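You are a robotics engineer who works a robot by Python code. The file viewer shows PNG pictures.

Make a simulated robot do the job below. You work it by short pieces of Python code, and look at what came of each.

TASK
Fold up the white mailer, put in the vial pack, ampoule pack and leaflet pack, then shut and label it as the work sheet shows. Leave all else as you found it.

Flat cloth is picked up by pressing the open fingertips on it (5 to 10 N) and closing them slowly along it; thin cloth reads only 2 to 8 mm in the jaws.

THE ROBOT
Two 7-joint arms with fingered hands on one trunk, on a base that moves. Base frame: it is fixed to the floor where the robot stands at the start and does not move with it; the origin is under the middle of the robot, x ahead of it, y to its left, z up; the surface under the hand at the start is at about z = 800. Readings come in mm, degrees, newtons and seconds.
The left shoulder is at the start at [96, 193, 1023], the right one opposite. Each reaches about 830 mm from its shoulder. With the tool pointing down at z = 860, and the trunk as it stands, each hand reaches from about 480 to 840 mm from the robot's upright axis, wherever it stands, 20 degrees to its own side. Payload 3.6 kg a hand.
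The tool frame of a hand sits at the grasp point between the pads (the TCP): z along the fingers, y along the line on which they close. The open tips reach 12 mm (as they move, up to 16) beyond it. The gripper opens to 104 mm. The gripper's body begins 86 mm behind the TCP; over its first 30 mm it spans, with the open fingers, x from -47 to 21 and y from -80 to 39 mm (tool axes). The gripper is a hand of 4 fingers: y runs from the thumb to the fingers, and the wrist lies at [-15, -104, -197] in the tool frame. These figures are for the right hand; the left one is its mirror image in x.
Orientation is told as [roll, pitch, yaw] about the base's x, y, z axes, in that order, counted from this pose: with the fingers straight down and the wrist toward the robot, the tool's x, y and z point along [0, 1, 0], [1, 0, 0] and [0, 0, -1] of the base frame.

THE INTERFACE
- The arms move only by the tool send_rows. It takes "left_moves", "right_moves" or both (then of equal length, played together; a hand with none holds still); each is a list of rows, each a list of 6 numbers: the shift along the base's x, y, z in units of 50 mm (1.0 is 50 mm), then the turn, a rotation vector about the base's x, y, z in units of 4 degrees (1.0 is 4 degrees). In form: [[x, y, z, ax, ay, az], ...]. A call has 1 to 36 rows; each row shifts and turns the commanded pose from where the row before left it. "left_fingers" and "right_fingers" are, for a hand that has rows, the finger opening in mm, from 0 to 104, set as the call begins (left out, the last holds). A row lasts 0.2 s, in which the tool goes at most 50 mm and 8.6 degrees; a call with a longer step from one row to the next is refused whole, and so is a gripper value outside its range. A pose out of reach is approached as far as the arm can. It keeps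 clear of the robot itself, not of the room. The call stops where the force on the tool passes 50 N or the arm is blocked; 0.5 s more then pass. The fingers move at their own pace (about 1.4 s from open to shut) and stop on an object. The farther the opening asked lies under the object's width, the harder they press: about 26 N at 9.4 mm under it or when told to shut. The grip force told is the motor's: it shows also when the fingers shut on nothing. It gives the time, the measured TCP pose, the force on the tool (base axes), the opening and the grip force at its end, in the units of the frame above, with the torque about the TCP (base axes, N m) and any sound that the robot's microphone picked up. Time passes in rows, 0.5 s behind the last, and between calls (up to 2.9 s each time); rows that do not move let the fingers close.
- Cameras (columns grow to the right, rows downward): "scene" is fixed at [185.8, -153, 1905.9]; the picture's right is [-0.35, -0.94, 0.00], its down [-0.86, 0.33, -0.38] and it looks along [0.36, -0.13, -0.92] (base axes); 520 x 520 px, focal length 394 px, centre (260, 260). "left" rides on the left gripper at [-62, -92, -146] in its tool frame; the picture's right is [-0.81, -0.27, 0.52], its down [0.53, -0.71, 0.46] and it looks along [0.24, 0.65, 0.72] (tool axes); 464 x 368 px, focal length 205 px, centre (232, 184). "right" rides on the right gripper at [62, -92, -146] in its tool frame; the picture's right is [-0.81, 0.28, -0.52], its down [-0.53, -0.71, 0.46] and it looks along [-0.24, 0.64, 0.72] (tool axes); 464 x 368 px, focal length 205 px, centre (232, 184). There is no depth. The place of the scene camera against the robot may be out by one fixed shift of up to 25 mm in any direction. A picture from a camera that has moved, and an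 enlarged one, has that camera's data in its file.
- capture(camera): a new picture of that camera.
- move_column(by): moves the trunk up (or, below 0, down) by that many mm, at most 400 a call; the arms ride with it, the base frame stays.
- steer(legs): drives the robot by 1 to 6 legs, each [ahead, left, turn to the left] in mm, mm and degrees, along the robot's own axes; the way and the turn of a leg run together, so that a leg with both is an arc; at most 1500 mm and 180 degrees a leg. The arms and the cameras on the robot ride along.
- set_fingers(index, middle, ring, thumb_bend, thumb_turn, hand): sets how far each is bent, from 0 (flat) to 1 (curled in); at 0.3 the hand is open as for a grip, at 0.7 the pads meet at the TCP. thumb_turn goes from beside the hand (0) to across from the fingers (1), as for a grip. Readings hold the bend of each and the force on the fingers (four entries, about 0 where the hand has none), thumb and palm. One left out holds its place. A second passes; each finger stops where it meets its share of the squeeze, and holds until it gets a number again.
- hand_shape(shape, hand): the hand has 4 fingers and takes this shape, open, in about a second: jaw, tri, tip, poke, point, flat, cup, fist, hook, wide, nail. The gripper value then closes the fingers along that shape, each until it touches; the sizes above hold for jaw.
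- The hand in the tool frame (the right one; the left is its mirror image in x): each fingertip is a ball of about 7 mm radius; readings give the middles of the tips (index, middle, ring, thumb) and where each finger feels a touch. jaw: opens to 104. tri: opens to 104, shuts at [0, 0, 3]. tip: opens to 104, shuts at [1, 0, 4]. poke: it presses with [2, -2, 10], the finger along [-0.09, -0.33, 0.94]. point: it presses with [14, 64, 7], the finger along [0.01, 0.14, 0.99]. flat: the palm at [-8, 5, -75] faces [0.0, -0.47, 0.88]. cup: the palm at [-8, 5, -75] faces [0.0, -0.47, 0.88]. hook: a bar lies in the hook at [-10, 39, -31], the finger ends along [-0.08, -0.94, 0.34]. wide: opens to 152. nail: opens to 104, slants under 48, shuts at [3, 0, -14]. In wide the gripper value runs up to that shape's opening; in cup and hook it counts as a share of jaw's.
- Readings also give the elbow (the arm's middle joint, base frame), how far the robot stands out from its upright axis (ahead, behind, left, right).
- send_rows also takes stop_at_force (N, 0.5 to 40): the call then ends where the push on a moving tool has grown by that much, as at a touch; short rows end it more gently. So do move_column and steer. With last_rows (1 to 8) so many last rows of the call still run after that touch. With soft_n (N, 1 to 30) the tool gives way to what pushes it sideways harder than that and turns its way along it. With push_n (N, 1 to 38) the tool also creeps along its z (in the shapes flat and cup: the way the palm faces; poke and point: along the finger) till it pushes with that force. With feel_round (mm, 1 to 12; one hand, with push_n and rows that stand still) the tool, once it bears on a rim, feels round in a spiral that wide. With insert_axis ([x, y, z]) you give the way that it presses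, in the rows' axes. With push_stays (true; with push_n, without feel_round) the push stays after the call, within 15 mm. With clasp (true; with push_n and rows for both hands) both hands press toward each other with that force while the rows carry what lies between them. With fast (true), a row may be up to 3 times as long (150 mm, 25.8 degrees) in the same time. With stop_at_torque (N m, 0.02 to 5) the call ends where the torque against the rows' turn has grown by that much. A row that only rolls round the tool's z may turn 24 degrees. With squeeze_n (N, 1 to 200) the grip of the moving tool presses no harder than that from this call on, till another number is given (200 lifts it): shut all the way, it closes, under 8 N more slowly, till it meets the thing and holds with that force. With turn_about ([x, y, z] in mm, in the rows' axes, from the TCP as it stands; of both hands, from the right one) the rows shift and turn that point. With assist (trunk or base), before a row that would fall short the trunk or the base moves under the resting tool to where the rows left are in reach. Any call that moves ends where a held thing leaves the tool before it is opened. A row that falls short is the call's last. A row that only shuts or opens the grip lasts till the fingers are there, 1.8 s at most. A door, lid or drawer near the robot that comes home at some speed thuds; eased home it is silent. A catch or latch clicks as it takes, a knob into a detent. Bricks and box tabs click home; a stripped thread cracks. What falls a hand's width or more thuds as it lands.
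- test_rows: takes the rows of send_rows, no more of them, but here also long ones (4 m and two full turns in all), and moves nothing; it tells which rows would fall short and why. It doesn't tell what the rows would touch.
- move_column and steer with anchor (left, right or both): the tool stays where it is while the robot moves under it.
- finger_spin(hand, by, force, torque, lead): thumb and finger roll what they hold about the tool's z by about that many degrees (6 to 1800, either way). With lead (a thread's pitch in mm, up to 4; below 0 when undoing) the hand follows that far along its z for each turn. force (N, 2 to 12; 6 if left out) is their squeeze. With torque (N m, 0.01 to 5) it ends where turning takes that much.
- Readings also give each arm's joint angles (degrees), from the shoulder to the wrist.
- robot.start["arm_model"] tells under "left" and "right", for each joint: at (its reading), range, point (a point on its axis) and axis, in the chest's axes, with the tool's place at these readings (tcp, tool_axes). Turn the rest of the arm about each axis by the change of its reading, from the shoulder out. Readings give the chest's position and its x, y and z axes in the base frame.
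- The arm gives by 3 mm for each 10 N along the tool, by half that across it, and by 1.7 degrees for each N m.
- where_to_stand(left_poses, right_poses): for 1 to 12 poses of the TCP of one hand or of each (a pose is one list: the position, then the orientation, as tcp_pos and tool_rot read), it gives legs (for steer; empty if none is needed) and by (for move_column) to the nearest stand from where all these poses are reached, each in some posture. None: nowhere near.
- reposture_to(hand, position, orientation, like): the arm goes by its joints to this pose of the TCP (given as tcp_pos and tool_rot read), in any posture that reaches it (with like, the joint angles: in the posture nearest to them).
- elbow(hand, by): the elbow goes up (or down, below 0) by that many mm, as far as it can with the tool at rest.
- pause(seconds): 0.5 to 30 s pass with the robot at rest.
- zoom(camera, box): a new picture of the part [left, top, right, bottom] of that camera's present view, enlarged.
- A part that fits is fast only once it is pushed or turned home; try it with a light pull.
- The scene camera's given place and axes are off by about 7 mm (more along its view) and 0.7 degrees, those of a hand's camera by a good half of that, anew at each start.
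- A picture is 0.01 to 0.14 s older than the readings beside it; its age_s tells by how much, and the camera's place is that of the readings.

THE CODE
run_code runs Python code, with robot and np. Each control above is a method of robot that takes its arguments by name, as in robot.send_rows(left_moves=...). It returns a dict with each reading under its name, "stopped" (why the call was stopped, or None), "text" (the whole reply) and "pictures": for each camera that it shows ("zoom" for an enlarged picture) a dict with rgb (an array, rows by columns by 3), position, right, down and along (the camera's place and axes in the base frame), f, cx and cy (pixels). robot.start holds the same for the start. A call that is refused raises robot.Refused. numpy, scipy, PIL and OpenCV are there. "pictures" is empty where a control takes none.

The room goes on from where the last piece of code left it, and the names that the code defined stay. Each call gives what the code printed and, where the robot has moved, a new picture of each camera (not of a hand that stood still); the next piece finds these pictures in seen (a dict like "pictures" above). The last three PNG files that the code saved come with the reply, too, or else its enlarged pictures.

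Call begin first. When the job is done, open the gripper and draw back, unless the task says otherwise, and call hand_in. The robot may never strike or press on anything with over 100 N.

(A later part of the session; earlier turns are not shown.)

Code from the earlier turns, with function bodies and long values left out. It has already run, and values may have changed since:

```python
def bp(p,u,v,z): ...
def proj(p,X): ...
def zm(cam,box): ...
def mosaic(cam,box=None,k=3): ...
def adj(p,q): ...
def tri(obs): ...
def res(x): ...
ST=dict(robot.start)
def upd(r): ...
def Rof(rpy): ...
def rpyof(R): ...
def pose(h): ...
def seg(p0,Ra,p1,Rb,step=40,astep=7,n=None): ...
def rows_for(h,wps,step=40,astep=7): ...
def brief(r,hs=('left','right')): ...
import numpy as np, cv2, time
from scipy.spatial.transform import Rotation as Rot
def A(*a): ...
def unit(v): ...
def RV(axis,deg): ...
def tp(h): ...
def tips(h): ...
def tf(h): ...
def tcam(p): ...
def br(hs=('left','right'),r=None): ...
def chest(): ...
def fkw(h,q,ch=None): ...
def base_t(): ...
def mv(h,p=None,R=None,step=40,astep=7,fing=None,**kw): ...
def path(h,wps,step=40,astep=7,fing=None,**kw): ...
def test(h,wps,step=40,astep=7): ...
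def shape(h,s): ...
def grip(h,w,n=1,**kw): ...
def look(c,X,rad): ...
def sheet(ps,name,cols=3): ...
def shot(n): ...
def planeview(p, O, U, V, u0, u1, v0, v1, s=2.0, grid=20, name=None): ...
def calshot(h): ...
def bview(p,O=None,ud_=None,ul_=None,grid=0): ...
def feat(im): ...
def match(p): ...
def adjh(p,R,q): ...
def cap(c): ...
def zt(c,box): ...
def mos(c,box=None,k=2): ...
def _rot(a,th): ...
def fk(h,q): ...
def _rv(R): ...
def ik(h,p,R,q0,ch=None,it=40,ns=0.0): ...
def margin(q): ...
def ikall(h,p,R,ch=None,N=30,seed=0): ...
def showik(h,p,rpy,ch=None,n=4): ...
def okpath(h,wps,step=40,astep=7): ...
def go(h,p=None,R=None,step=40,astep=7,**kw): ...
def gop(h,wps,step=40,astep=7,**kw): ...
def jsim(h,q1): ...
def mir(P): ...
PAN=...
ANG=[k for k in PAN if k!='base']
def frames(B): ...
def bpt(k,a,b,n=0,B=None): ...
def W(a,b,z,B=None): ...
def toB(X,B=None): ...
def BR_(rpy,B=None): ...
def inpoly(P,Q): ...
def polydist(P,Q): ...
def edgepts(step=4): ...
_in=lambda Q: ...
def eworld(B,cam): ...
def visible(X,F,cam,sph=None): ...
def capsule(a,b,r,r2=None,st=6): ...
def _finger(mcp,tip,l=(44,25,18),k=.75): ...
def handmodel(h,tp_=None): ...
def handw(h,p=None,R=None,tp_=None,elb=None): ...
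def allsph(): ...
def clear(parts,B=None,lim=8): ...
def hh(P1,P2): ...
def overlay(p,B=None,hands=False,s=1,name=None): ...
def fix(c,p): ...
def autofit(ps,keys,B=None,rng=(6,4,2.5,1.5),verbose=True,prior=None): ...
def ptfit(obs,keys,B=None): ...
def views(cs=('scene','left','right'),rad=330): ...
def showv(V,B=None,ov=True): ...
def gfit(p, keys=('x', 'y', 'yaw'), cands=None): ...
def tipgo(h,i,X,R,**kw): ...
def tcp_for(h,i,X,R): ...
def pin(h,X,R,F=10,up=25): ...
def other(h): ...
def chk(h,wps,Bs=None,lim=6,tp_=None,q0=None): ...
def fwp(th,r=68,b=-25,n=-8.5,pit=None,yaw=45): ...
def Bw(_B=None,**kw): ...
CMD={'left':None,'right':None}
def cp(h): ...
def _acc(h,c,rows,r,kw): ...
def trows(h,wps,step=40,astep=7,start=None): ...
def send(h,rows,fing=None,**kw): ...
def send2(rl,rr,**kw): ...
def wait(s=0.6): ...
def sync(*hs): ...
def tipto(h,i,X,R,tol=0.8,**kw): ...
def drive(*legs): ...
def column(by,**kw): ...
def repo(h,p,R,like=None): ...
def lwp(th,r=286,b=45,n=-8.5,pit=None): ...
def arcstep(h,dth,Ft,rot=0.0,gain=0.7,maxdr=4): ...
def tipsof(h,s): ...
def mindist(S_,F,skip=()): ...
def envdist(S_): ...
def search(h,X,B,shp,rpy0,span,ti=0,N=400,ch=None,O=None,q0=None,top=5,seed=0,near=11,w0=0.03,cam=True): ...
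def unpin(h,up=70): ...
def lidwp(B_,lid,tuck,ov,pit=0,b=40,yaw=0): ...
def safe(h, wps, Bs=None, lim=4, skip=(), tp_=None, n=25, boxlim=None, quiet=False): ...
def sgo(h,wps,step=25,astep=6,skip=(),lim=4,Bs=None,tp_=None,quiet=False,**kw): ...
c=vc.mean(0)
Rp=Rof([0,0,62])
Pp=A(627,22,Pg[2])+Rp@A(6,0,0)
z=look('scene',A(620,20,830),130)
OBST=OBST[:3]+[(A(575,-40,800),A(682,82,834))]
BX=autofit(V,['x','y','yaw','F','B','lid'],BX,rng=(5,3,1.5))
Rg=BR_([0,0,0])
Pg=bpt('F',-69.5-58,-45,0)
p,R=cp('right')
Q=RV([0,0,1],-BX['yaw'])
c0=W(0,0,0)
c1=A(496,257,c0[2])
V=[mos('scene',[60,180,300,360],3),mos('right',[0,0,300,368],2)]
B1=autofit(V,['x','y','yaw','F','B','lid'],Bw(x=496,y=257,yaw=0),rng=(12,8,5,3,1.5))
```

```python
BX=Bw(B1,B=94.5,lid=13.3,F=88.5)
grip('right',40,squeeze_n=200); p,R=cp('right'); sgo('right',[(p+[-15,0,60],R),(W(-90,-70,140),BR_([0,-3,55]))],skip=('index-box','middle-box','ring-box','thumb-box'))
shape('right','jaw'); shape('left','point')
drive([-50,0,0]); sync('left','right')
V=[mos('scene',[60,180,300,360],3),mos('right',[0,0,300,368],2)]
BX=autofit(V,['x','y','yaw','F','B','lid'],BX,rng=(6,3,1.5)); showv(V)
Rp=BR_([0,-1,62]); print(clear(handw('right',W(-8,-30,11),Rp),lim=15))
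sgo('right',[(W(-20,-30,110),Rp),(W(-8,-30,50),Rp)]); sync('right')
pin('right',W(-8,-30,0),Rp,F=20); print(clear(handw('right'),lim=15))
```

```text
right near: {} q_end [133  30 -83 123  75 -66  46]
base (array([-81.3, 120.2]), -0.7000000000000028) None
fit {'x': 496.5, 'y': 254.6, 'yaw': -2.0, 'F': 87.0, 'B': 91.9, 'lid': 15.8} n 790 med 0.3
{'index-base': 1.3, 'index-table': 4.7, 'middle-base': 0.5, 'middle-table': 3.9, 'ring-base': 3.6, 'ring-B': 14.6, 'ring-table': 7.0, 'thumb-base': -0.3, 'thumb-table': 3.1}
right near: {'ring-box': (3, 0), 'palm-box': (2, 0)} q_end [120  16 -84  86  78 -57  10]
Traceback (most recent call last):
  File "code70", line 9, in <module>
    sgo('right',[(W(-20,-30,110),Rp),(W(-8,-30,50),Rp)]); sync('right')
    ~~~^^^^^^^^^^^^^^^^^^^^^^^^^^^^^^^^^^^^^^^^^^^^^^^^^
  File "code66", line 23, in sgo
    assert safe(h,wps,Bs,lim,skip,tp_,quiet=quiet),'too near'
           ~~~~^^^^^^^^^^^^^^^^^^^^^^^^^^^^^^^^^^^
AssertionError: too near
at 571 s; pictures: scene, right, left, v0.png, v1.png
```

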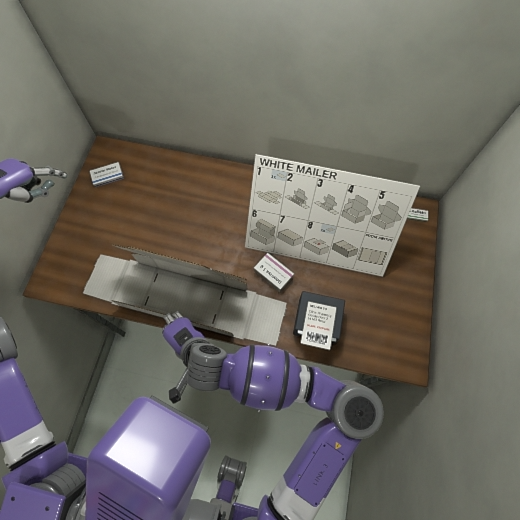

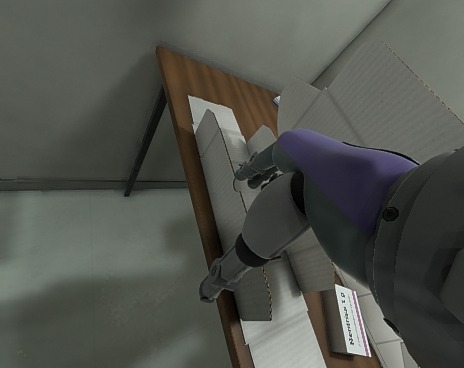

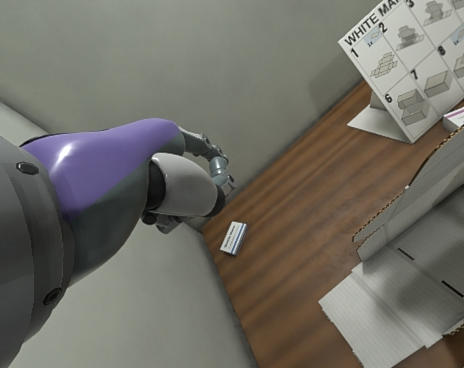

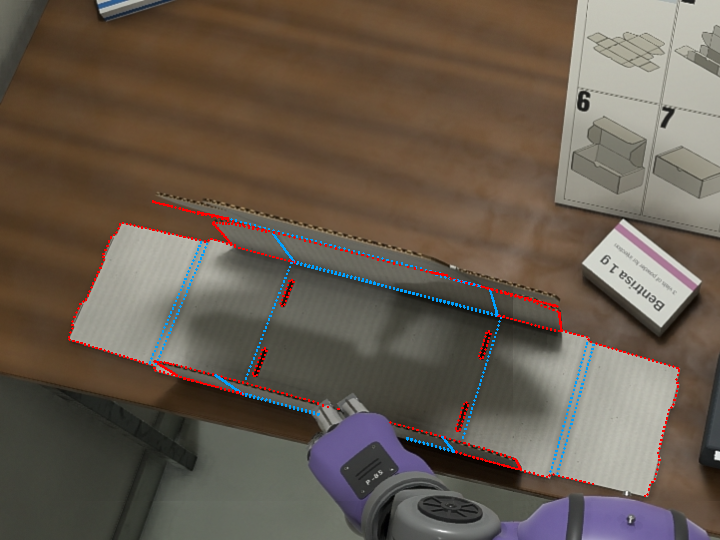

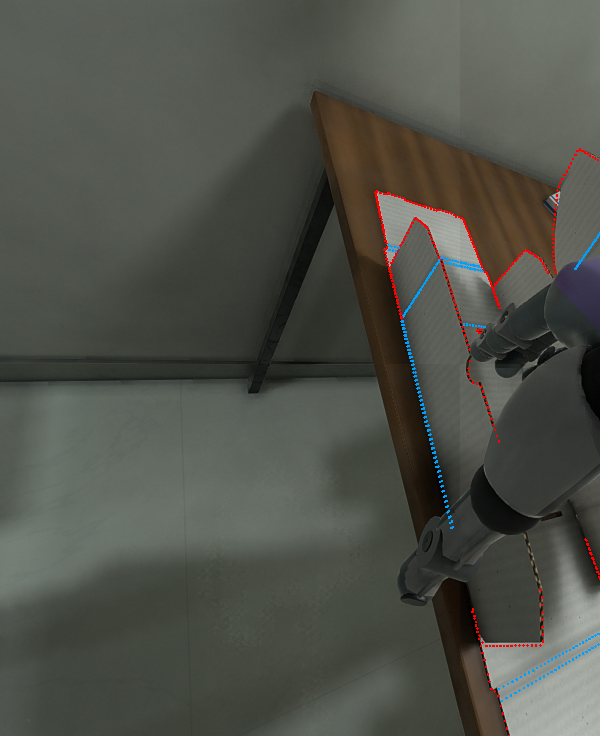

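```python
def earpt(k,phi,r=48,z=58,B=None,n=-8.5):
    B=Bw(B,**{k:phi}); sa=-1 if k[0]=='F' else 1; sb=1 if k[1]=='L' else -1
    return bpt(k,sa*(69.5+z),sb*(105.5+r),n,B),B
for k,ys in(('FL',(-25,-45,-65,-80)),('BL',(-110,-95,-75,-55))):
    for phi,y in zip((0,45,90,125),ys):
        X,B=earpt(k,phi); print(k,phi); search('left',X,B,'point',[0,-20,y],[20,20,25],top=1,N=240,w0=0.08,near=20)
```

```text
FL 0
  s35 rpy [  1. -46. -25.] q [  8  36  31 120 102 -38 -56] elb [-79. 509. 826.] hand 12 arm 40 other 179
FL 45
  s36 rpy [  1. -41. -45.] q [ 35  38  25  98 104 -69 -62] elb [ 38. 515. 815.] hand 13 arm 40 other 182
FL 90
  s36 rpy [ -2. -40. -64.] q [ 60  53 -12  73 128 -76 -79] elb [119. 560. 893.] hand 12 arm 40 other 167
FL 125
  s35 rpy [ -6. -42. -80.] q [ 86  45 -35  46 132 -97 -90] elb [207. 520. 924.] hand 12 arm 36 other 147
BL 0
  s-56 rpy [  17.    1. -108.] q [156  44 -62  50  64 -97 -16] elb None hand -6 arm 0 other 0
BL 45
  s30 rpy [-18. -26. -58.] q [102  42 -41  26 119 -96 -78] elb [245. 508. 976.] hand 10 arm 36 other 210
BL 90
  s36 rpy [ -1. -39. -75.] q [ 94  40 -31  30 122 -98 -95] elb [237. 502. 946.] hand 12 arm 40 other 193
BL 125
  s36 rpy [ -0. -40. -54.] q [ 59  31  13  81  94 -80 -64] elb [143. 479. 823.] hand 12 arm 39 other 168
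at 571 s; pictures: none, as the robot has not moved
```

```python
def frames(B):
    F={'base':(Rot.from_euler('xyz',[B['roll'],B['pitch'],B['yaw']],degrees=True).as_matrix(),A(B['x'],B['y'],B['z']))}
    for k in ANG:
        par,hp,o,_=PAN[k]; R,t=F[par]; hp=A(*hp,B.get('hn',0)); Ri=_rot(np.cross(A(*o,0),[0,0,1.]),np.radians(B[k]))
        F[k]=(R@Ri,t+R@(hp-Ri@hp))
    return F
TH=1.4
sync('left'); sgo('left',[(A(480,560,1000),Rof([0,-15,-55]))]); sync('left')
V=[mos('scene',[60,180,300,360],3),mos('left',None,2),mos('right',None,2)]
for hn in (0,1.4,-1.4):
    B1=autofit(V,['x','y','yaw','F','B','lid','tuck','hn'],Bw(z=801.8,hn=hn,B=93,lid=13),rng=(5,3,1.5))
B1=autofit(V,['x','y','yaw','F','B','lid','tuck'],Bw(z=801.8,hn=1.4,B=93,lid=13),rng=(5,3,1.5)); showv(V,B1)
```

```text
left near: {'wrist-env': (-16, 0), 'fore-env': (-16, 0)} q_end [108  62 -29  56 103 -98 -57]
Traceback (most recent call last):
  File "code72", line 9, in <module>
    sync('left'); sgo('left',[(A(480,560,1000),Rof([0,-15,-55]))]); sync('left')
                  ~~~^^^^^^^^^^^^^^^^^^^^^^^^^^^^^^^^^^^^^^^^^^^^^
  File "code66", line 23, in sgo
    assert safe(h,wps,Bs,lim,skip,tp_,quiet=quiet),'too near'
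           ~~~~^^^^^^^^^^^^^^^^^^^^^^^^^^^^^^^^^^^
AssertionError: too near
at 571 s; pictures: scene
```

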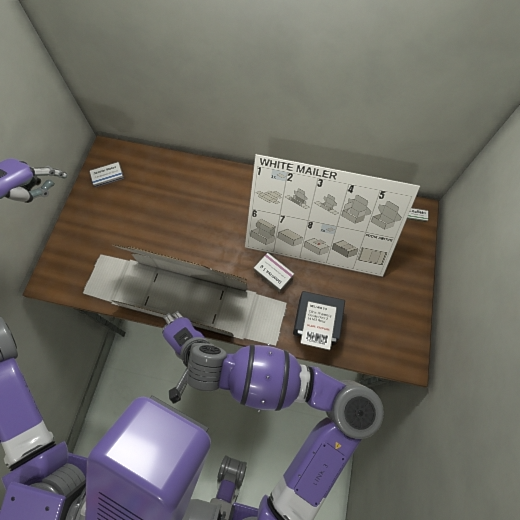

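```python
sgo('left',[(A(470,490,1000),Rof([0,-15,-55]))]); sync('left')
V=[mos('scene',[60,180,300,360],3),mos('left',None,2),mos('right',None,2)]
for hn in (0,1.4,-1.4):
    B1=autofit(V,['x','y','yaw','F','B','lid','tuck','hn'],Bw(z=801.8,hn=hn,B=93,lid=13),rng=(5,3,1.5))
B1=autofit(V,['x','y','yaw','F','B','lid','tuck'],Bw(z=801.8,hn=1.4,B=93,lid=13),rng=(5,3,1.5)); showv(V,B1)
```

```text
left near: {} q_end [ 97  65 -25  77 107 -89 -43]
fit {'x': 496.4, 'y': 254.2, 'yaw': -2.0, 'F': 86.3, 'B': 91.1, 'lid': 13.8, 'tuck': 0.8, 'hn': 0.2} n 1553 med 0.25
fit {'x': 496.4, 'y': 254.2, 'yaw': -2.0, 'F': 86.2, 'B': 91.1, 'lid': 13.5, 'tuck': 1.4, 'hn': 0.2} n 1536 med 0.24
fit {'x': 496.4, 'y': 254.2, 'yaw': -2.0, 'F': 87.6, 'B': 91.3, 'lid': 15.8, 'tuck': -4.0, 'hn': 0.5} n 1457 med 0.28
fit {'x': 496.4, 'y': 254.2, 'yaw': -2.0, 'F': 86.8, 'B': 92.5, 'lid': 11.8, 'tuck': 4.1} n 1522 med 0.33
at 575 s; pictures: scene, left, v0.png, v1.png, v2.png
```

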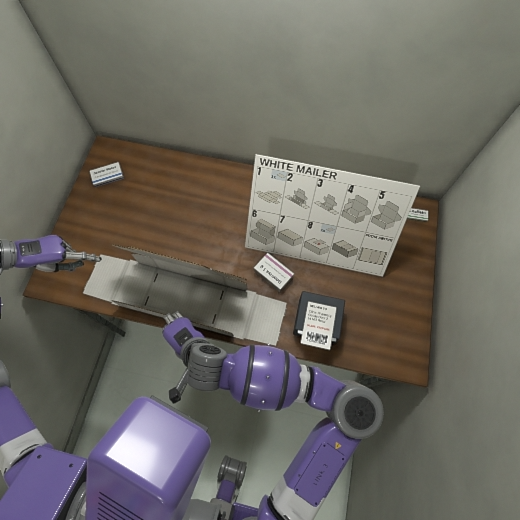

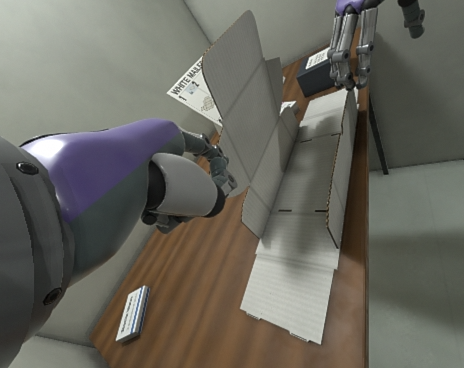

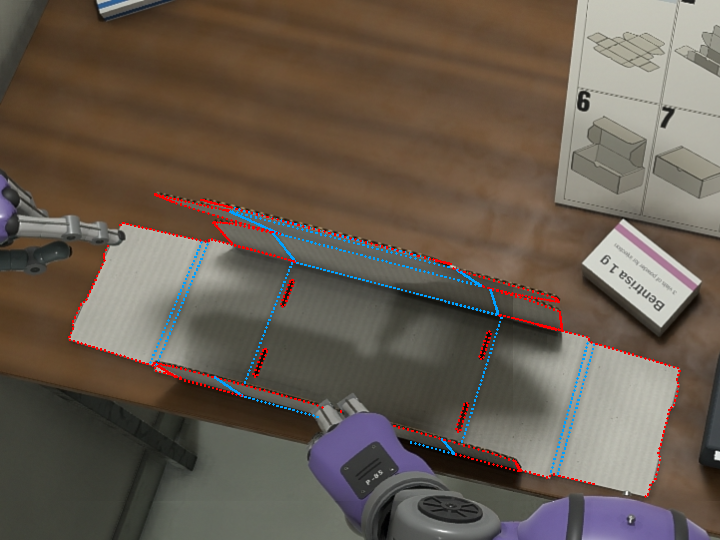

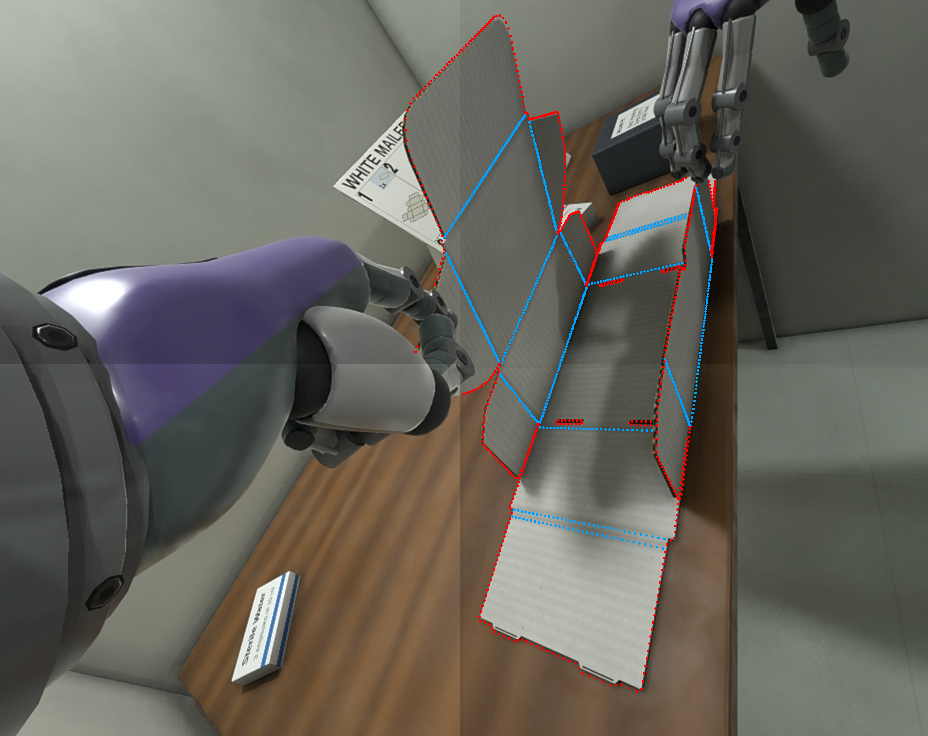

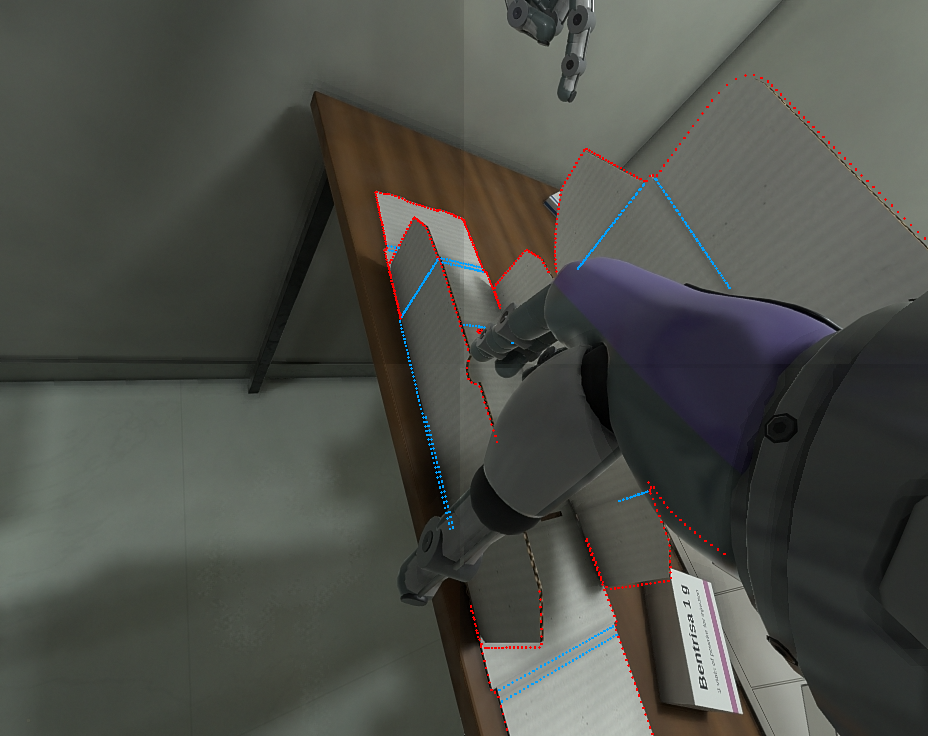

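```python
BX=Bw(x=496.4,y=254.2,z=801.9,yaw=-2.0,F=86.3,B=91.1,lid=13.7,tuck=1,hn=0.2)
Rp=BR_([0,-1,72]); print(clear(handw('right',W(-24,-28,11),Rp),lim=15))
sgo('right',[(W(-60,-28,116),Rp),(W(-27,-28,112),Rp),(W(-24,-28,50),Rp)],step=15); sync('right')
pin('right',W(-24,-28,0),Rp,F=20); print(clear(handw('right'),lim=15))
def earwp(h,k,phi,rpy,r=48,z=58,n=-8.6):
    X,B=earpt(k,phi,r,z,n=n); return tcp_for(h,0,X,BR_(rpy)),B
def FLw(phi,**kw): return earwp('left','FL',phi,[0,np.interp(phi,[0,125],[-38,-36]),np.interp(phi,[0,125],[-28,-80])],**kw)
arc=[FLw(p) for p in (0,15,30,45,60,75,90,105,120,130)]
chk('left',[a[0] for a in arc],[a[1] for a in arc],lim=8)
```

```text
{'index-base': 0.9, 'index-table': 4.2, 'middle-base': 0.1, 'middle-table': 3.4, 'ring-base': 3.2, 'ring-table': 6.5, 'thumb-base': -0.7, 'thumb-F': 14.4, 'thumb-table': 2.6}
right near: {} q_end [119  17 -83  86  85 -57  -2]
t=585.0 stopped=None
  !right joints allow a turn about the tool's z of: [140.0, -60.0]
  !stops so far: 1, the hardest at 51 N
 r p=[472.5 228.9 811.7] rpy=[-0.3 -2.1 69.8] F=[-2.1 -5.7 21.4] w=96.2 g=0.1 elb=[ 310. -136. 1005.] ff=[0.0, 12.2, 0.0, 0.1, 9.2, 0.0] q=[116  17 -86  85  83 -51  -3]
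[[-10.9  30.1   9.2]
 [  5.4  26.5   8.5]
 [ 22.4  21.7  11.7]
 [-41.9 -84.1   6.5]]
{'index-base': 0.8, 'index-table': 4.1, 'middle-base': 0.1, 'middle-table': 3.4, 'ring-base': 3.3, 'ring-table': 6.6, 'thumb-base': -2.4, 'thumb-F': 14.2, 'thumb-table': 0.9}
0 err0 [ -1  53  32 119 108 -30 -50] elb [-74. 573. 901.] {'index-FL': 0.2} (124, 'index', 'index')
1 err0 [  8  55  27 111 115 -39 -58] elb [-43. 577. 894.] {'index-FL': 0.2} (119, 'index', 'index')
2 err0 [ 19  57  20 103 120 -47 -64] elb [-10. 580. 892.] {'index-FL': 0.2} (112, 'index', 'index')
3 err0 [ 30  57  12  96 122 -55 -68] elb [ 24. 580. 891.] {'index-FL': 0.2} (103, 'index', 'index')
4 err0 [ 42  56   4  88 123 -63 -71] elb [ 59. 574. 889.] {'index-FL': 0.2} (93, 'index', 'index')
5 err0 [ 53  54  -3  81 122 -71 -73] elb [ 93. 564. 888.] {'index-FL': 0.2} (81, 'index', 'index')
6 err0 [ 62  51  -8  74 120 -79 -76] elb [124. 552. 890.] {'index-FL': 0.2} (68, 'index', 'index')
7 err0 [ 69  48 -12  67 119 -86 -79] elb [152. 540. 894.] {'index-FL': 0.2} (56, 'index', 'index')
8 err0 [ 75  45 -16  61 118 -92 -82] elb [177. 527. 901.] {'index-FL': 0.2} (44, 'index', 'index')
9 err0 [ 76  44 -17  60 118 -94 -82] elb [181. 524. 902.] {'index-FL': 0.2} (38, 'index', 'index')
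at 585 s; pictures: scene, right
```

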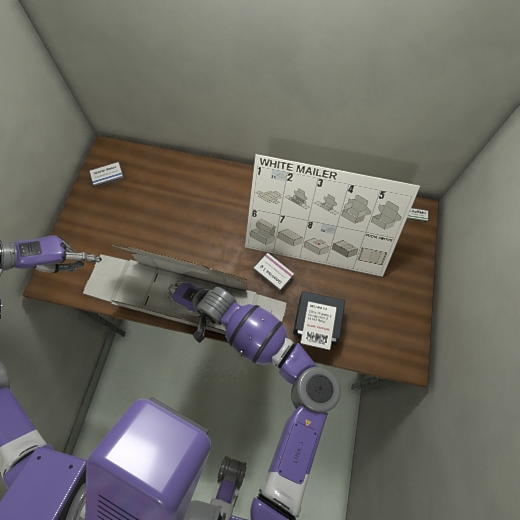

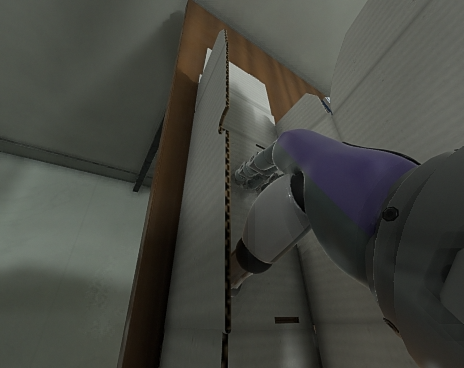

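```python
def FLw(phi,**kw): return earwp('left','FL',phi,[0,-32,np.interp(phi,[0,125],[-48,-82])],**{**dict(r=53,z=26),**kw})
arc=[FLw(p) for p in (0,12,24,36,48,60,72,84,96,108,118)]
st=FLw(0,n=-30)[0]
sgo('left',[(st[0]+[-10,40,110],st[1]),st]); sync('left')
safe('left',[a[0] for a in arc],[a[1] for a in arc])
gop('left',[a[0] for a in arc[:5]],step=5); br()
gop('left',[a[0] for a in arc[5:]],step=5); br()
V=[cap('left'),look('scene',W(-30,110,40),120)]
gop('left',[FLw(p)[0] for p in (108,96,84,72,62)],step=7); print(ST['left_finger forces'])
B1=autofit(V,['x','y','yaw','F','FL'],Bw(FL=118),rng=(8,5,3,1.5))
V=[mos('left',[150,60,464,368],3),look('scene',W(-30,110,40),120)]
B1=autofit(V,['x','y','yaw','F','FL'],Bw(FL=82),rng=(12,8,5,3,1.5)); showv(V,B1)
```

```text
left near: {} q_end [ 23  46  28 100 108 -70 -64]
left near: {'index-box': (0, 0)} q_end [ 79  40 -14  53 108 -98 -86]
t=596.6 stopped=None
  !left joints allow a turn about the tool's z of: [110.0, -220.0]
  !stops so far: 1, the hardest at 51 N
 l p=[450.8 457.1 798.5] rpy=[  0.  -32.3 -63.4] F=[-0.9  0.3 -0.1] w=0.2 g=0.0 elb=[111. 543. 862.] ff=[1.2, 0.0, 0.1, 0.0, 0.1, 0.1] q=[ 55  46   7  75 108 -85 -74]
 r p=[472.8 229.  811.7] rpy=[-0.4 -1.7 69.9] F=[-2.2 -5.7 19.7] w=94.9 g=0.0 elb=[ 312. -134. 1010.] ff=[0.0, 10.8, 0.1, 0.0, 9.0, 0.0] q=[116  17 -86  84  83 -52  -4]
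t=601.3 stopped=None
  !left joints allow a turn about the tool's z of: [30.0, -260.0]
  !stops so far: 1, the hardest at 51 N
 l p=[483.7 396.4 798.1] rpy=[ -0.2 -31.9 -82.2] F=[ 0.5  2.7 -0.9] w=0.2 g=0.0 elb=[200. 502. 890.] ff=[1.2, 0.0, 0.1, 0.0, 0.0, 0.0] q=[  78   38   -9   54  104 -100  -84]
 r p=[472.9 229.3 812.1] rpy=[-0.4 -2.  69.8] F=[-3.  -5.2 19.9] w=95.2 g=0.1 elb=[ 310. -132. 1006.] ff=[0.0, 12.2, 0.0, 0.1, 7.8, 0.0] q=[116  17 -86  85  83 -52  -3]
[0.1, 0.0, 0.0, 0.1, 0.1, 0.0]
fit {'x': 497.1, 'y': 254.6, 'yaw': -2.0, 'F': 88.0, 'FL': 120.7} n 288 med 0.16
fit {'x': 497.0, 'y': 254.8, 'yaw': -2.1, 'F': 86.5, 'FL': 87.4} n 406 med 0.23
at 613 s; pictures: scene, left, v0.png, v1.png
```

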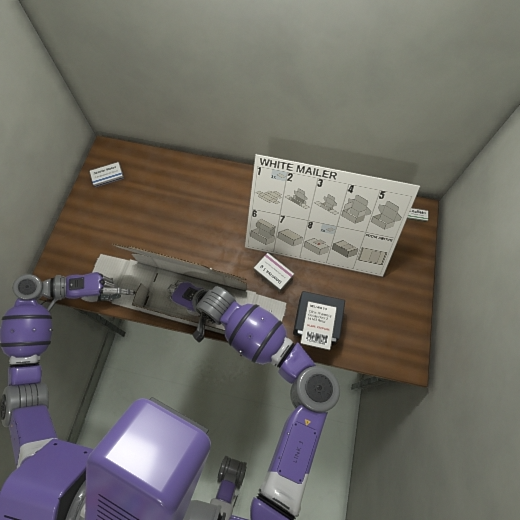

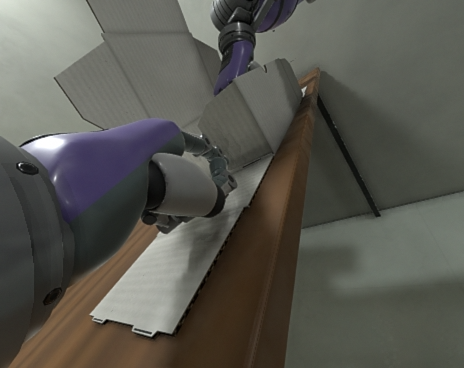

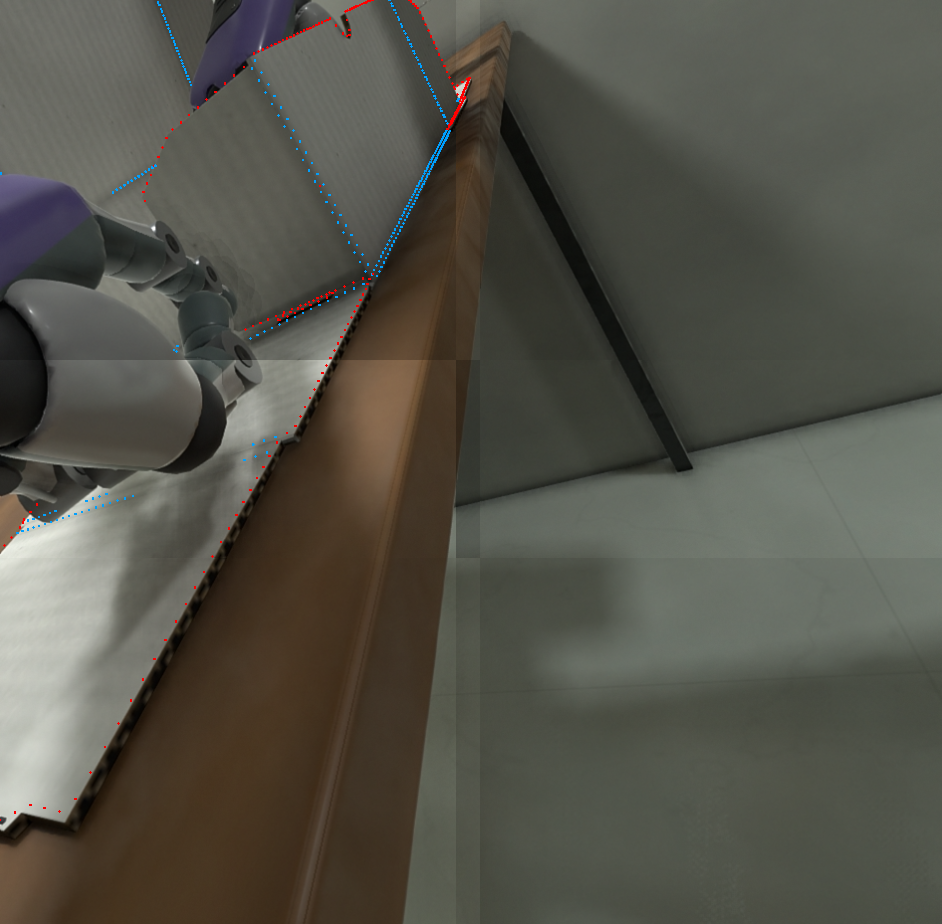

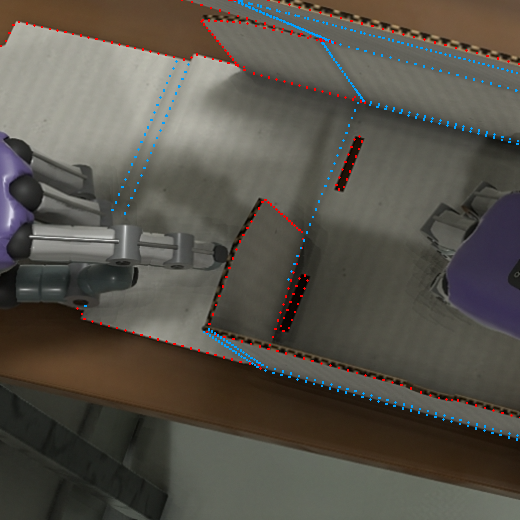

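```python
BX=Bw(B1)
gop('left',[FLw(p)[0] for p in (75,87,100,112,123)],step=6)
gop('left',[FLw(p)[0] for p in (110,98,86,72)],step=7)
V=[look('scene',W(-30,110,40),120)]
BX=autofit(V,['FL'],Bw(FL=92),rng=(6,3,1.5))
p,R=cp('left'); sgo('left',[(p+[0,50,40],R)]); sync('left')
for r,z in ((53,26),(56,40)):
  for phi,c in ((0,[-10,-20,-110]),(25,[-5,-25,-95]),(60,[0,-30,-80])):
    X,B=earpt('BL',phi,r,z); print(r,z,phi); search('left',X,B,'point',c,[20,20,25],top=1,N=300,w0=0.08,near=20)
print(chest()[0])
```

```text
fit {'FL': 91.2} n 205 med 0.21
left near: {'wrist-env': (2, 0), 'fore-env': (1, 0)} q_end [ 74  49  -3  56 109 -97 -80]
Traceback (most recent call last):
  File "code76", line 7, in <module>
    p,R=cp('left'); sgo('left',[(p+[0,50,40],R)]); sync('left')
                    ~~~^^^^^^^^^^^^^^^^^^^^^^^^^^
  File "code66", line 23, in sgo
    assert safe(h,wps,Bs,lim,skip,tp_,quiet=quiet),'too near'
           ~~~~^^^^^^^^^^^^^^^^^^^^^^^^^^^^^^^^^^^
AssertionError: too near
at 623 s; pictures: scene, left, 1098_zoom.png
```

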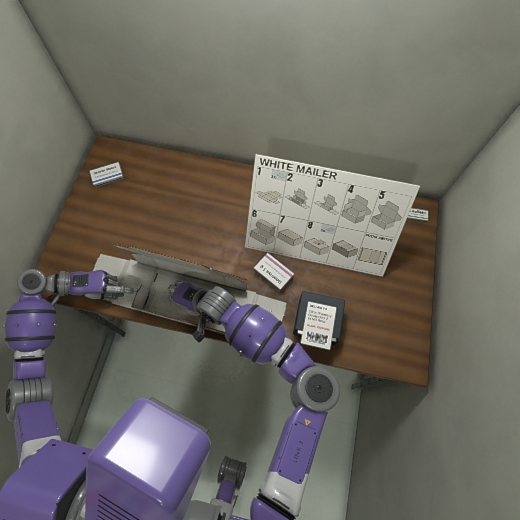

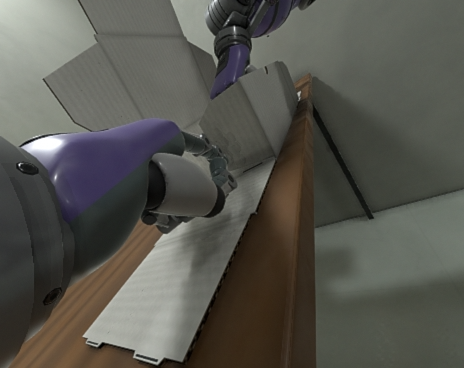

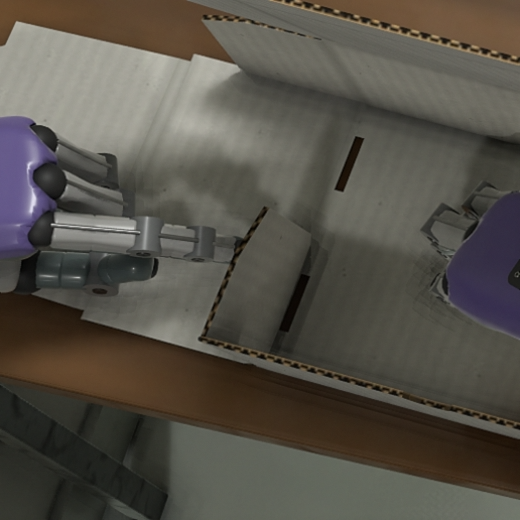

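```python
ch0=chest(); print(ch0[0])
for dx in (0,80):
  ch=(ch0[0]+[dx,0,0],ch0[1])
  for r,z in ((55,30),):
    for phi,c in ((0,[-10,-15,-105]),(25,[-5,-20,-90]),(60,[0,-25,-75])):
      X,B=earpt('BL',phi,r,z); print(dx,r,z,phi); search('left',X,B,'point',c,[20,20,30],top=2,N=300,w0=0.05,near=20,ch=ch)
```

```text
[  -9.6  121.2 1066.3]
0 55 30 0
  s-56 rpy [  8. -19. -83.] q [ 72  44 -10  66 106 -90 -77] elb None hand -6 arm 0 other 0
  s-56 rpy [  9.  -3. -92.] q [ 57  44  13  66 106 -90 -77] elb None hand -6 arm 0 other 0
0 55 30 25
  s33 rpy [-32.  -7. -40.] q [104  41 -43  26 107 -94 -53] elb [247. 504. 985.] hand 12 arm 40 other 144
  s33 rpy [-32.  -8. -41.] q [106  39 -41  19 104 -96 -57] elb [257. 493. 993.] hand 12 arm 40 other 143
0 55 30 60
  s35 rpy [-27. -23. -48.] q [ 88  41 -18  38 105 -96 -64] elb [217. 512. 930.] hand 12 arm 40 other 116
  s35 rpy [-25. -25. -51.] q [ 90  41 -21  34 106 -96 -69] elb [223. 509. 938.] hand 12 arm 40 other 116
80 55 30 0
  s32 rpy [-31.  -0. -56.] q [ 115   43  -79   26  127 -100  -63] elb [ 332.  506. 1016.] hand 12 arm 40 other 150
  s32 rpy [-30.  -2. -55.] q [111  46 -69  30 122 -99 -61] elb [ 321.  517. 1006.] hand 11 arm 40 other 150
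80 55 30 25
  s34 rpy [-32. -17. -54.] q [  94   50  -45   38  123 -100  -64] elb [285. 539. 961.] hand 12 arm 24 other 144
  s34 rpy [-32. -16. -53.] q [ 94  52 -49  41 127 -97 -63] elb [278. 546. 964.] hand 12 arm 25 other 144
80 55 30 60
  s35 rpy [-24. -26. -63.] q [ 81  51 -29  50 121 -99 -71] elb [257. 546. 929.] hand 12 arm 35 other 115
  s35 rpy [-25. -25. -60.] q [  77   49  -20   53  116 -100  -66] elb [250. 543. 916.] hand 12 arm 35 other 115
at 623 s; pictures: none, as the robot has not moved
```

```python
p,R=cp('left')
sgo('left',[(p+[0,20,10],R),tcp_for('left',0,W(-60,215,90),BR_([-20,-5,-55]))]); 
unpin('right',16)
r=upd(robot.steer(legs=[[90,0,0.5]],anchor='right')); CMD.update(left=None,right=None); br(); print(base_t())
sync('left','right'); pin('right',W(-24,-28,0),Rp,F=20,up=14)
def BLw(phi,**kw): return earwp('left','BL',phi,[np.interp(phi,[0,30,90,125],[-31,-30,-12,0]),np.interp(phi,[0,30,90],[-3,-16,-30]),np.interp(phi,[0,60,125],[-56,-60,-60])],**{**dict(r=54,z=28),**kw})
arc=[BLw(p) for p in (0,12,24,36,48,60,72,84,96,108,122)]
chk('left',[a[0] for a in arc],[a[1] for a in arc],lim=8)
```

```text
left near: {'wrist-env': (1, 1), 'fore-env': (0, 1)} q_end [  90   58  -22   58  102 -107  -52]
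Traceback (most recent call last):
  File "code78", line 3, in <module>
    sgo('left',[(p+[0,20,10],R),tcp_for('left',0,W(-60,215,90),BR_([-20,-5,-55]))]);
    ~~~^^^^^^^^^^^^^^^^^^^^^^^^^^^^^^^^^^^^^^^^^^^^^^^^^^^^^^^^^^^^^^^^^^^^^^^^^^^^
  File "code66", line 23, in sgo
    assert safe(h,wps,Bs,lim,skip,tp_,quiet=quiet),'too near'
           ~~~~^^^^^^^^^^^^^^^^^^^^^^^^^^^^^^^^^^^
AssertionError: too near
at 623 s; pictures: none, as the robot has not moved
```

```python
p,R=cp('left')
sgo('left',[(p+[0,20,10],R),tcp_for('left',0,W(-50,200,80),BR_([0,-10,-35]))]); 
unpin('right',16)
r=upd(robot.steer(legs=[[90,0,0.5]],anchor='right')); CMD.update(left=None,right=None); br(); print(base_t()); print(clear(handw('left'),lim=20))
sync('left','right'); pin('right',W(-24,-28,0),Rp,F=20,up=14)
def BLw(phi,**kw): return earwp('left','BL',phi,[np.interp(phi,[0,30,90,125],[-31,-30,-12,0]),np.interp(phi,[0,30,90],[-3,-16,-30]),np.interp(phi,[0,60,125],[-56,-60,-60])],**{**dict(r=54,z=28),**kw})
arc=[BLw(p) for p in (0,12,24,36,48,60,72,84,96,108,122)]
chk('left',[a[0] for a in arc],[a[1] for a in arc],lim=8)
```

```text
left near: {} q_end [ 37  68  17 103  94 -71 -29]
t=631.6 stopped=None
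  !stops so far: 1, the hardest at 51 N
 l p=[500.7 507.9 872.3] rpy=[ -0.2 -10.3 -36.4] F=[0.9 0.6 1.2] w=0.0 g=0.0 elb=[131. 601. 938.] ff=[0.0, 0.0, 0.1, 0.0, 0.0, 0.0] q=[ 39  65  17 103  92 -73 -29]
 r p=[470.2 226.7 823.5] rpy=[ 0.  -1.  70.4] F=[-0.6  0.5 -0.1] w=103.1 g=0.0 elb=[ 394. -165. 1016.] ff=[0.1, 0.1, 0.0, 0.0, 0.1, 0.0] q=[117  23 -88 108  72 -55  18]
(array([ 11.2, 120.4]), 0.20000000000000284)
{}
t=637.4 stopped=None
  !right joints allow a turn about the tool's z of: [160.0, -170.0]
  !stops so far: 1, the hardest at 51 N
 r p=[473.3 230.4 812. ] rpy=[-0.5 -2.  69.8] F=[-0.4 -1.2 21.3] w=100.8 g=0.1 elb=[ 393. -163. 1004.] ff=[0.0, 13.1, 0.1, 0.0, 8.0, 0.0] q=[115  23 -88 108  69 -54  19]
[[-10.8  31.    9.3]
 [  6.3  27.8   9.3]
 [ 22.5  22.6  12. ]
 [-41.9 -83.1   7.8]]
0 err0 [ 102   41  -37   31   98 -107  -59] elb [331. 508. 983.] {'index-BL': 0.2} (134, 'index', 'ring')
1 err0 [  97   44  -36   35  104 -106  -61] elb [315. 522. 969.] {'index-BL': 0.2} (130, 'index', 'middle')
2 err0 [  92   47  -34   39  110 -105  -63] elb [299. 531. 956.] {'index-BL': 0.2} (124, 'index', 'index')
3 err0 [  86   50  -32   47  115 -101  -64] elb [278. 544. 944.] {'index-BL': 0.2} (116, 'index', 'index')
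4 err0 [ 79  53 -29  56 119 -96 -65] elb [252. 557. 934.] {'index-BL': 0.2} (106, 'index', 'index')
5 err0 [ 73  56 -26  63 122 -91 -66] elb [230. 567. 927.] {'index-BL': 0.2} (96, 'index', 'index')
6 err0 [ 65  58 -21  71 125 -85 -68] elb [207. 574. 921.] {'index-BL': 0.2} (85, 'index', 'index')
7 err0 [ 58  59 -17  77 126 -79 -69] elb [187. 578. 914.] {'index-BL': 0.2} (73, 'index', 'index')
8 err0 [ 51  60 -12  84 126 -73 -70] elb [169. 581. 910.] {'index-BL': 0.2} (62, 'index', 'index')
9 err0 [ 46  60  -9  90 124 -67 -69] elb [156. 583. 907.] {'index-BL': 0.2} (52, 'index', 'index')
10 err0 [ 42  60  -6  96 121 -61 -68] elb [144. 584. 904.] {'index-FL': 5.8, 'index-BL': 0.2, 'thumb-FL': 5.9} (42, 'index', 'index')
at 637 s; pictures: scene, right, left
```

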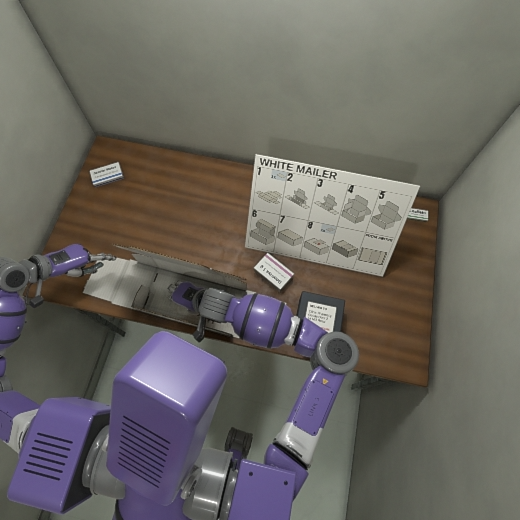

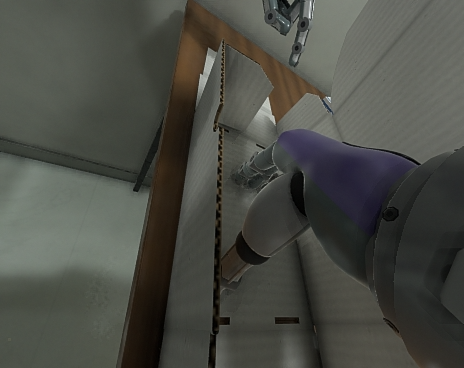

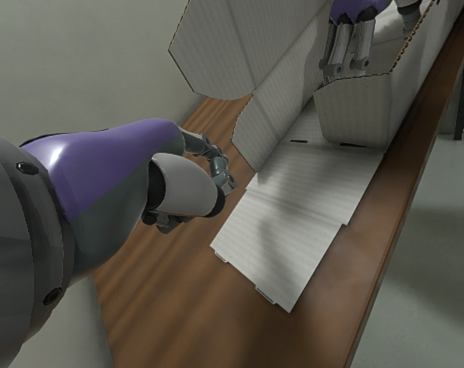

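```python
def BLw(phi,**kw): return earwp('left','BL',phi,[np.interp(phi,[0,30,90,125],[-31,-30,-12,0]),np.interp(phi,[0,30,90],[-3,-16,-30]),np.interp(phi,[0,60,125],[-56,-60,-70])],**{**dict(r=54,z=28),**kw})
arc=[BLw(p) for p in (0,12,24,36,48,60,72,84,96,108,121)]
Ra=BR_([-22,-3,-45])
app=[tcp_for('left',0,W(30,192,50),BR_([-12,-5,-40])),tcp_for('left',0,W(92,190,32),Ra),tcp_for('left',0,W(92,172,29),BR_([-28,-3,-52])),BLw(0,n=-17)[0]]
sgo('left',app,step=12); sync('left'); print(clear(handw('left'),lim=14))
gop('left',[a[0] for a in arc[:5]],step=5); br()
gop('left',[a[0] for a in arc[5:]],step=5); br()
gop('left',[BLw(p)[0] for p in (108,96,84,72,62)],step=7); print(ST['left_finger forces'])
V=[mos('left',[150,0,464,368],2),look('scene',W(0,90,40),150),mos('right',[150,0,400,200],3)]
B1=autofit(V,['x','y','yaw','F','FL','B','lid','BL'],Bw(BL=88),rng=(12,8,5,3,1.5)); showv(V,B1)
```

```text
left near: {'index-box': (9, 3)} q_end [ 107   37  -37   20   92 -108  -65]
{'index-BL': 8.4}
t=644.4 stopped=None
  !left joints allow a turn about the tool's z of: [20.0, -210.0]
  !stops so far: 1, the hardest at 51 N
 l p=[522.4 460.3 803.6] rpy=[-24.8 -20.1 -61. ] F=[2.6 1.6 0. ] w=0.0 g=0.0 elb=[263. 537. 910.] ff=[2.8, 0.0, 0.0, 0.0, 0.0, 0.0] q=[  76   46  -10   55  104 -104  -61]
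 r p=[473.2 229.2 811.7] rpy=[-0.3 -2.  70. ] F=[-2.8 -2.7 20.5] w=98.6 g=0.2 elb=[ 393. -165. 1002.] ff=[0.0, 12.0, 0.0, 0.0, 8.8, 0.0] q=[115  23 -88 108  69 -54  18]
t=648.5 stopped=None
  !left joints allow a turn about the tool's z of: [120.0, -210.0]
  !stops so far: 1, the hardest at 51 N
 l p=[514.2 396.  797.8] rpy=[ -1.7 -29.9 -71.4] F=[-0.5  0.4  0. ] w=0.0 g=0.0 elb=[194. 539. 858.] ff=[1.1, 0.0, 0.1, 0.0, 0.0, 0.1] q=[ 54  45   1  85 108 -86 -69]
 r p=[473.4 228.8 811.7] rpy=[-0.3 -1.7 70.1] F=[-1.4 -4.  21.3] w=97.4 g=0.1 elb=[ 396. -165. 1007.] ff=[0.0, 12.5, 0.1, 0.0, 7.8, 0.0] q=[115  23 -88 107  69 -54  18]
[0.0, 0.1, 0.0, 0.1, 0.0, 0.0]
fit {'x': 496.3, 'y': 255.0, 'yaw': -2.0, 'F': 83.6, 'FL': 91.8, 'B': 90.4, 'lid': 13.4, 'BL': 79.4} n 513 med 0.18
at 659 s; pictures: scene, right, left, v0.png, v1.png, v2.png
```

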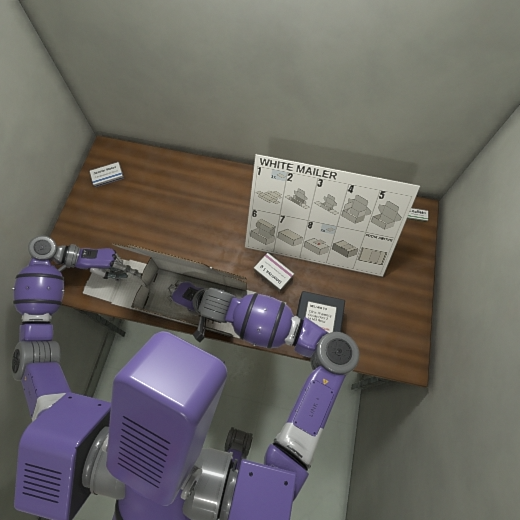

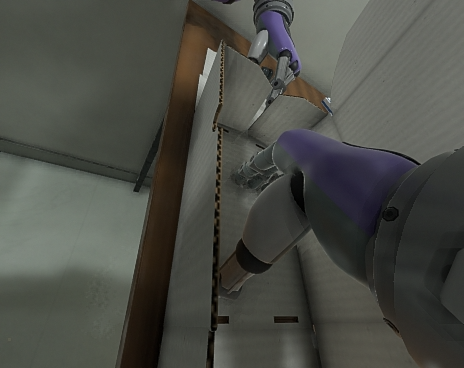

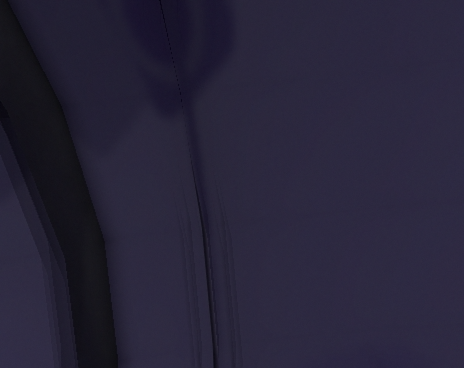

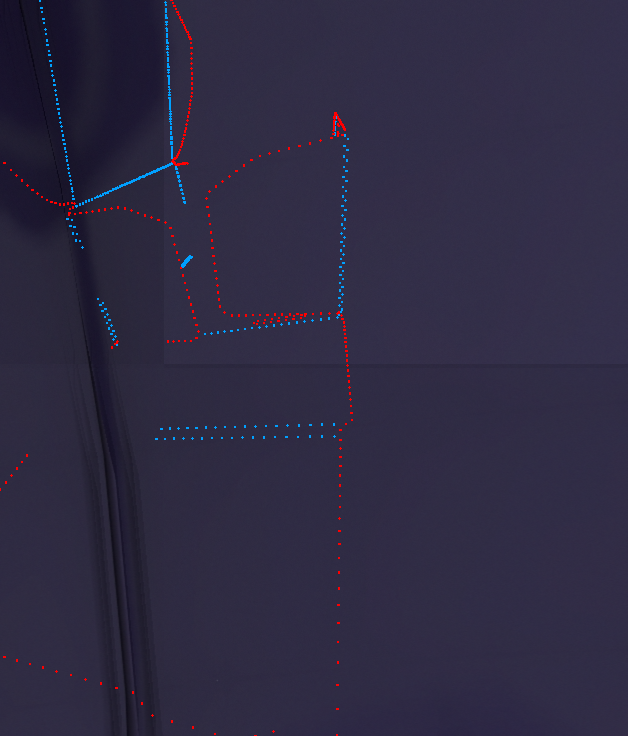

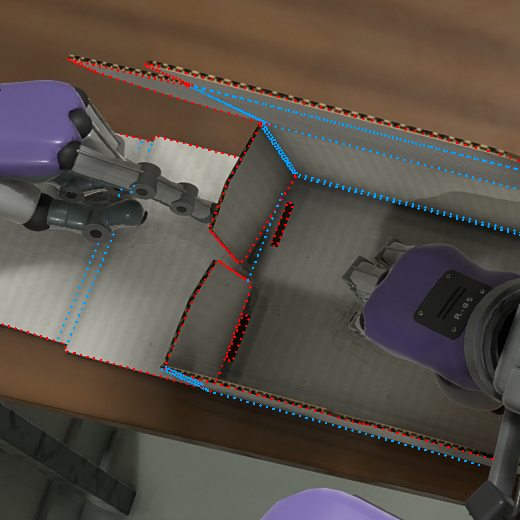

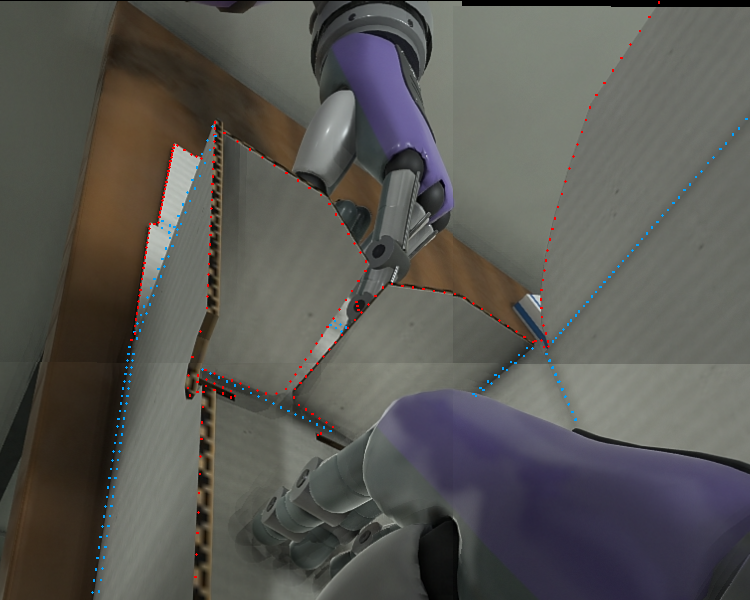

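```python
BX=Bw(B1)
def BLw2(phi): return earwp('left','BL',phi,[np.interp(phi,[60,90,125],[-20,-12,-3]),-30,np.interp(phi,[60,130],[-60,-72])],r=50,z=30)
arc=[BLw2(p) for p in (75,88,100,112,122,131)]
safe('left',[a[0] for a in arc],[a[1] for a in arc])
gop('left',[a[0] for a in arc],step=5); br('left')
V=[look('scene',W(0,90,40),150),zt('right',[150,0,400,200])]
gop('left',[BLw2(p)[0] for p in (118,104,90,76,66)],step=7); print(ST['left_finger forces'])
B1=autofit(V,['F','FL','B','lid','BL'],Bw(BL=126),rng=(12,8,5,3,1.5)); a=overlay(V[0],B1)
V=[look('scene',W(0,90,40),150),zt('right',[150,0,400,200])]
B1=autofit(V,['x','y','yaw','F','FL','B','lid','BL'],Bw(BL=88),rng=(12,8,5,3,1.5)); sheet([a,overlay(V[0],B1),overlay(V[1],B1)],'a.png')
```

```text
left near: {'index-box': (0, 0)} q_end [ 59  45  -5  80 110 -87 -71]
t=664.4 stopped=None
  !left joints allow a turn about the tool's z of: [110.0, -220.0]
  !stops so far: 1, the hardest at 51 N
 l p=[522.7 388.9 799.7] rpy=[ -3.2 -30.2 -73.8] F=[-1.   1.6 -0.4] w=96.3 g=0.2 elb=[216. 530. 864.] ff=[1.3, 0.0, 0.1, 0.0, 0.0, 0.1] q=[ 59  44  -3  80 109 -88 -70]
[0.1, 0.0, 0.0, 0.0, 0.0, 0.0]
fit {'F': 83.5, 'FL': 91.6, 'B': 86.7, 'lid': 16.9, 'BL': 128.0} n 432 med 0.3
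fit {'x': 496.1, 'y': 254.9, 'yaw': -2.1, 'F': 83.8, 'FL': 91.5, 'B': 84.0, 'lid': 24.6, 'BL': 94.9} n 431 med 0.23
at 671 s; pictures: scene, left, a.png
```

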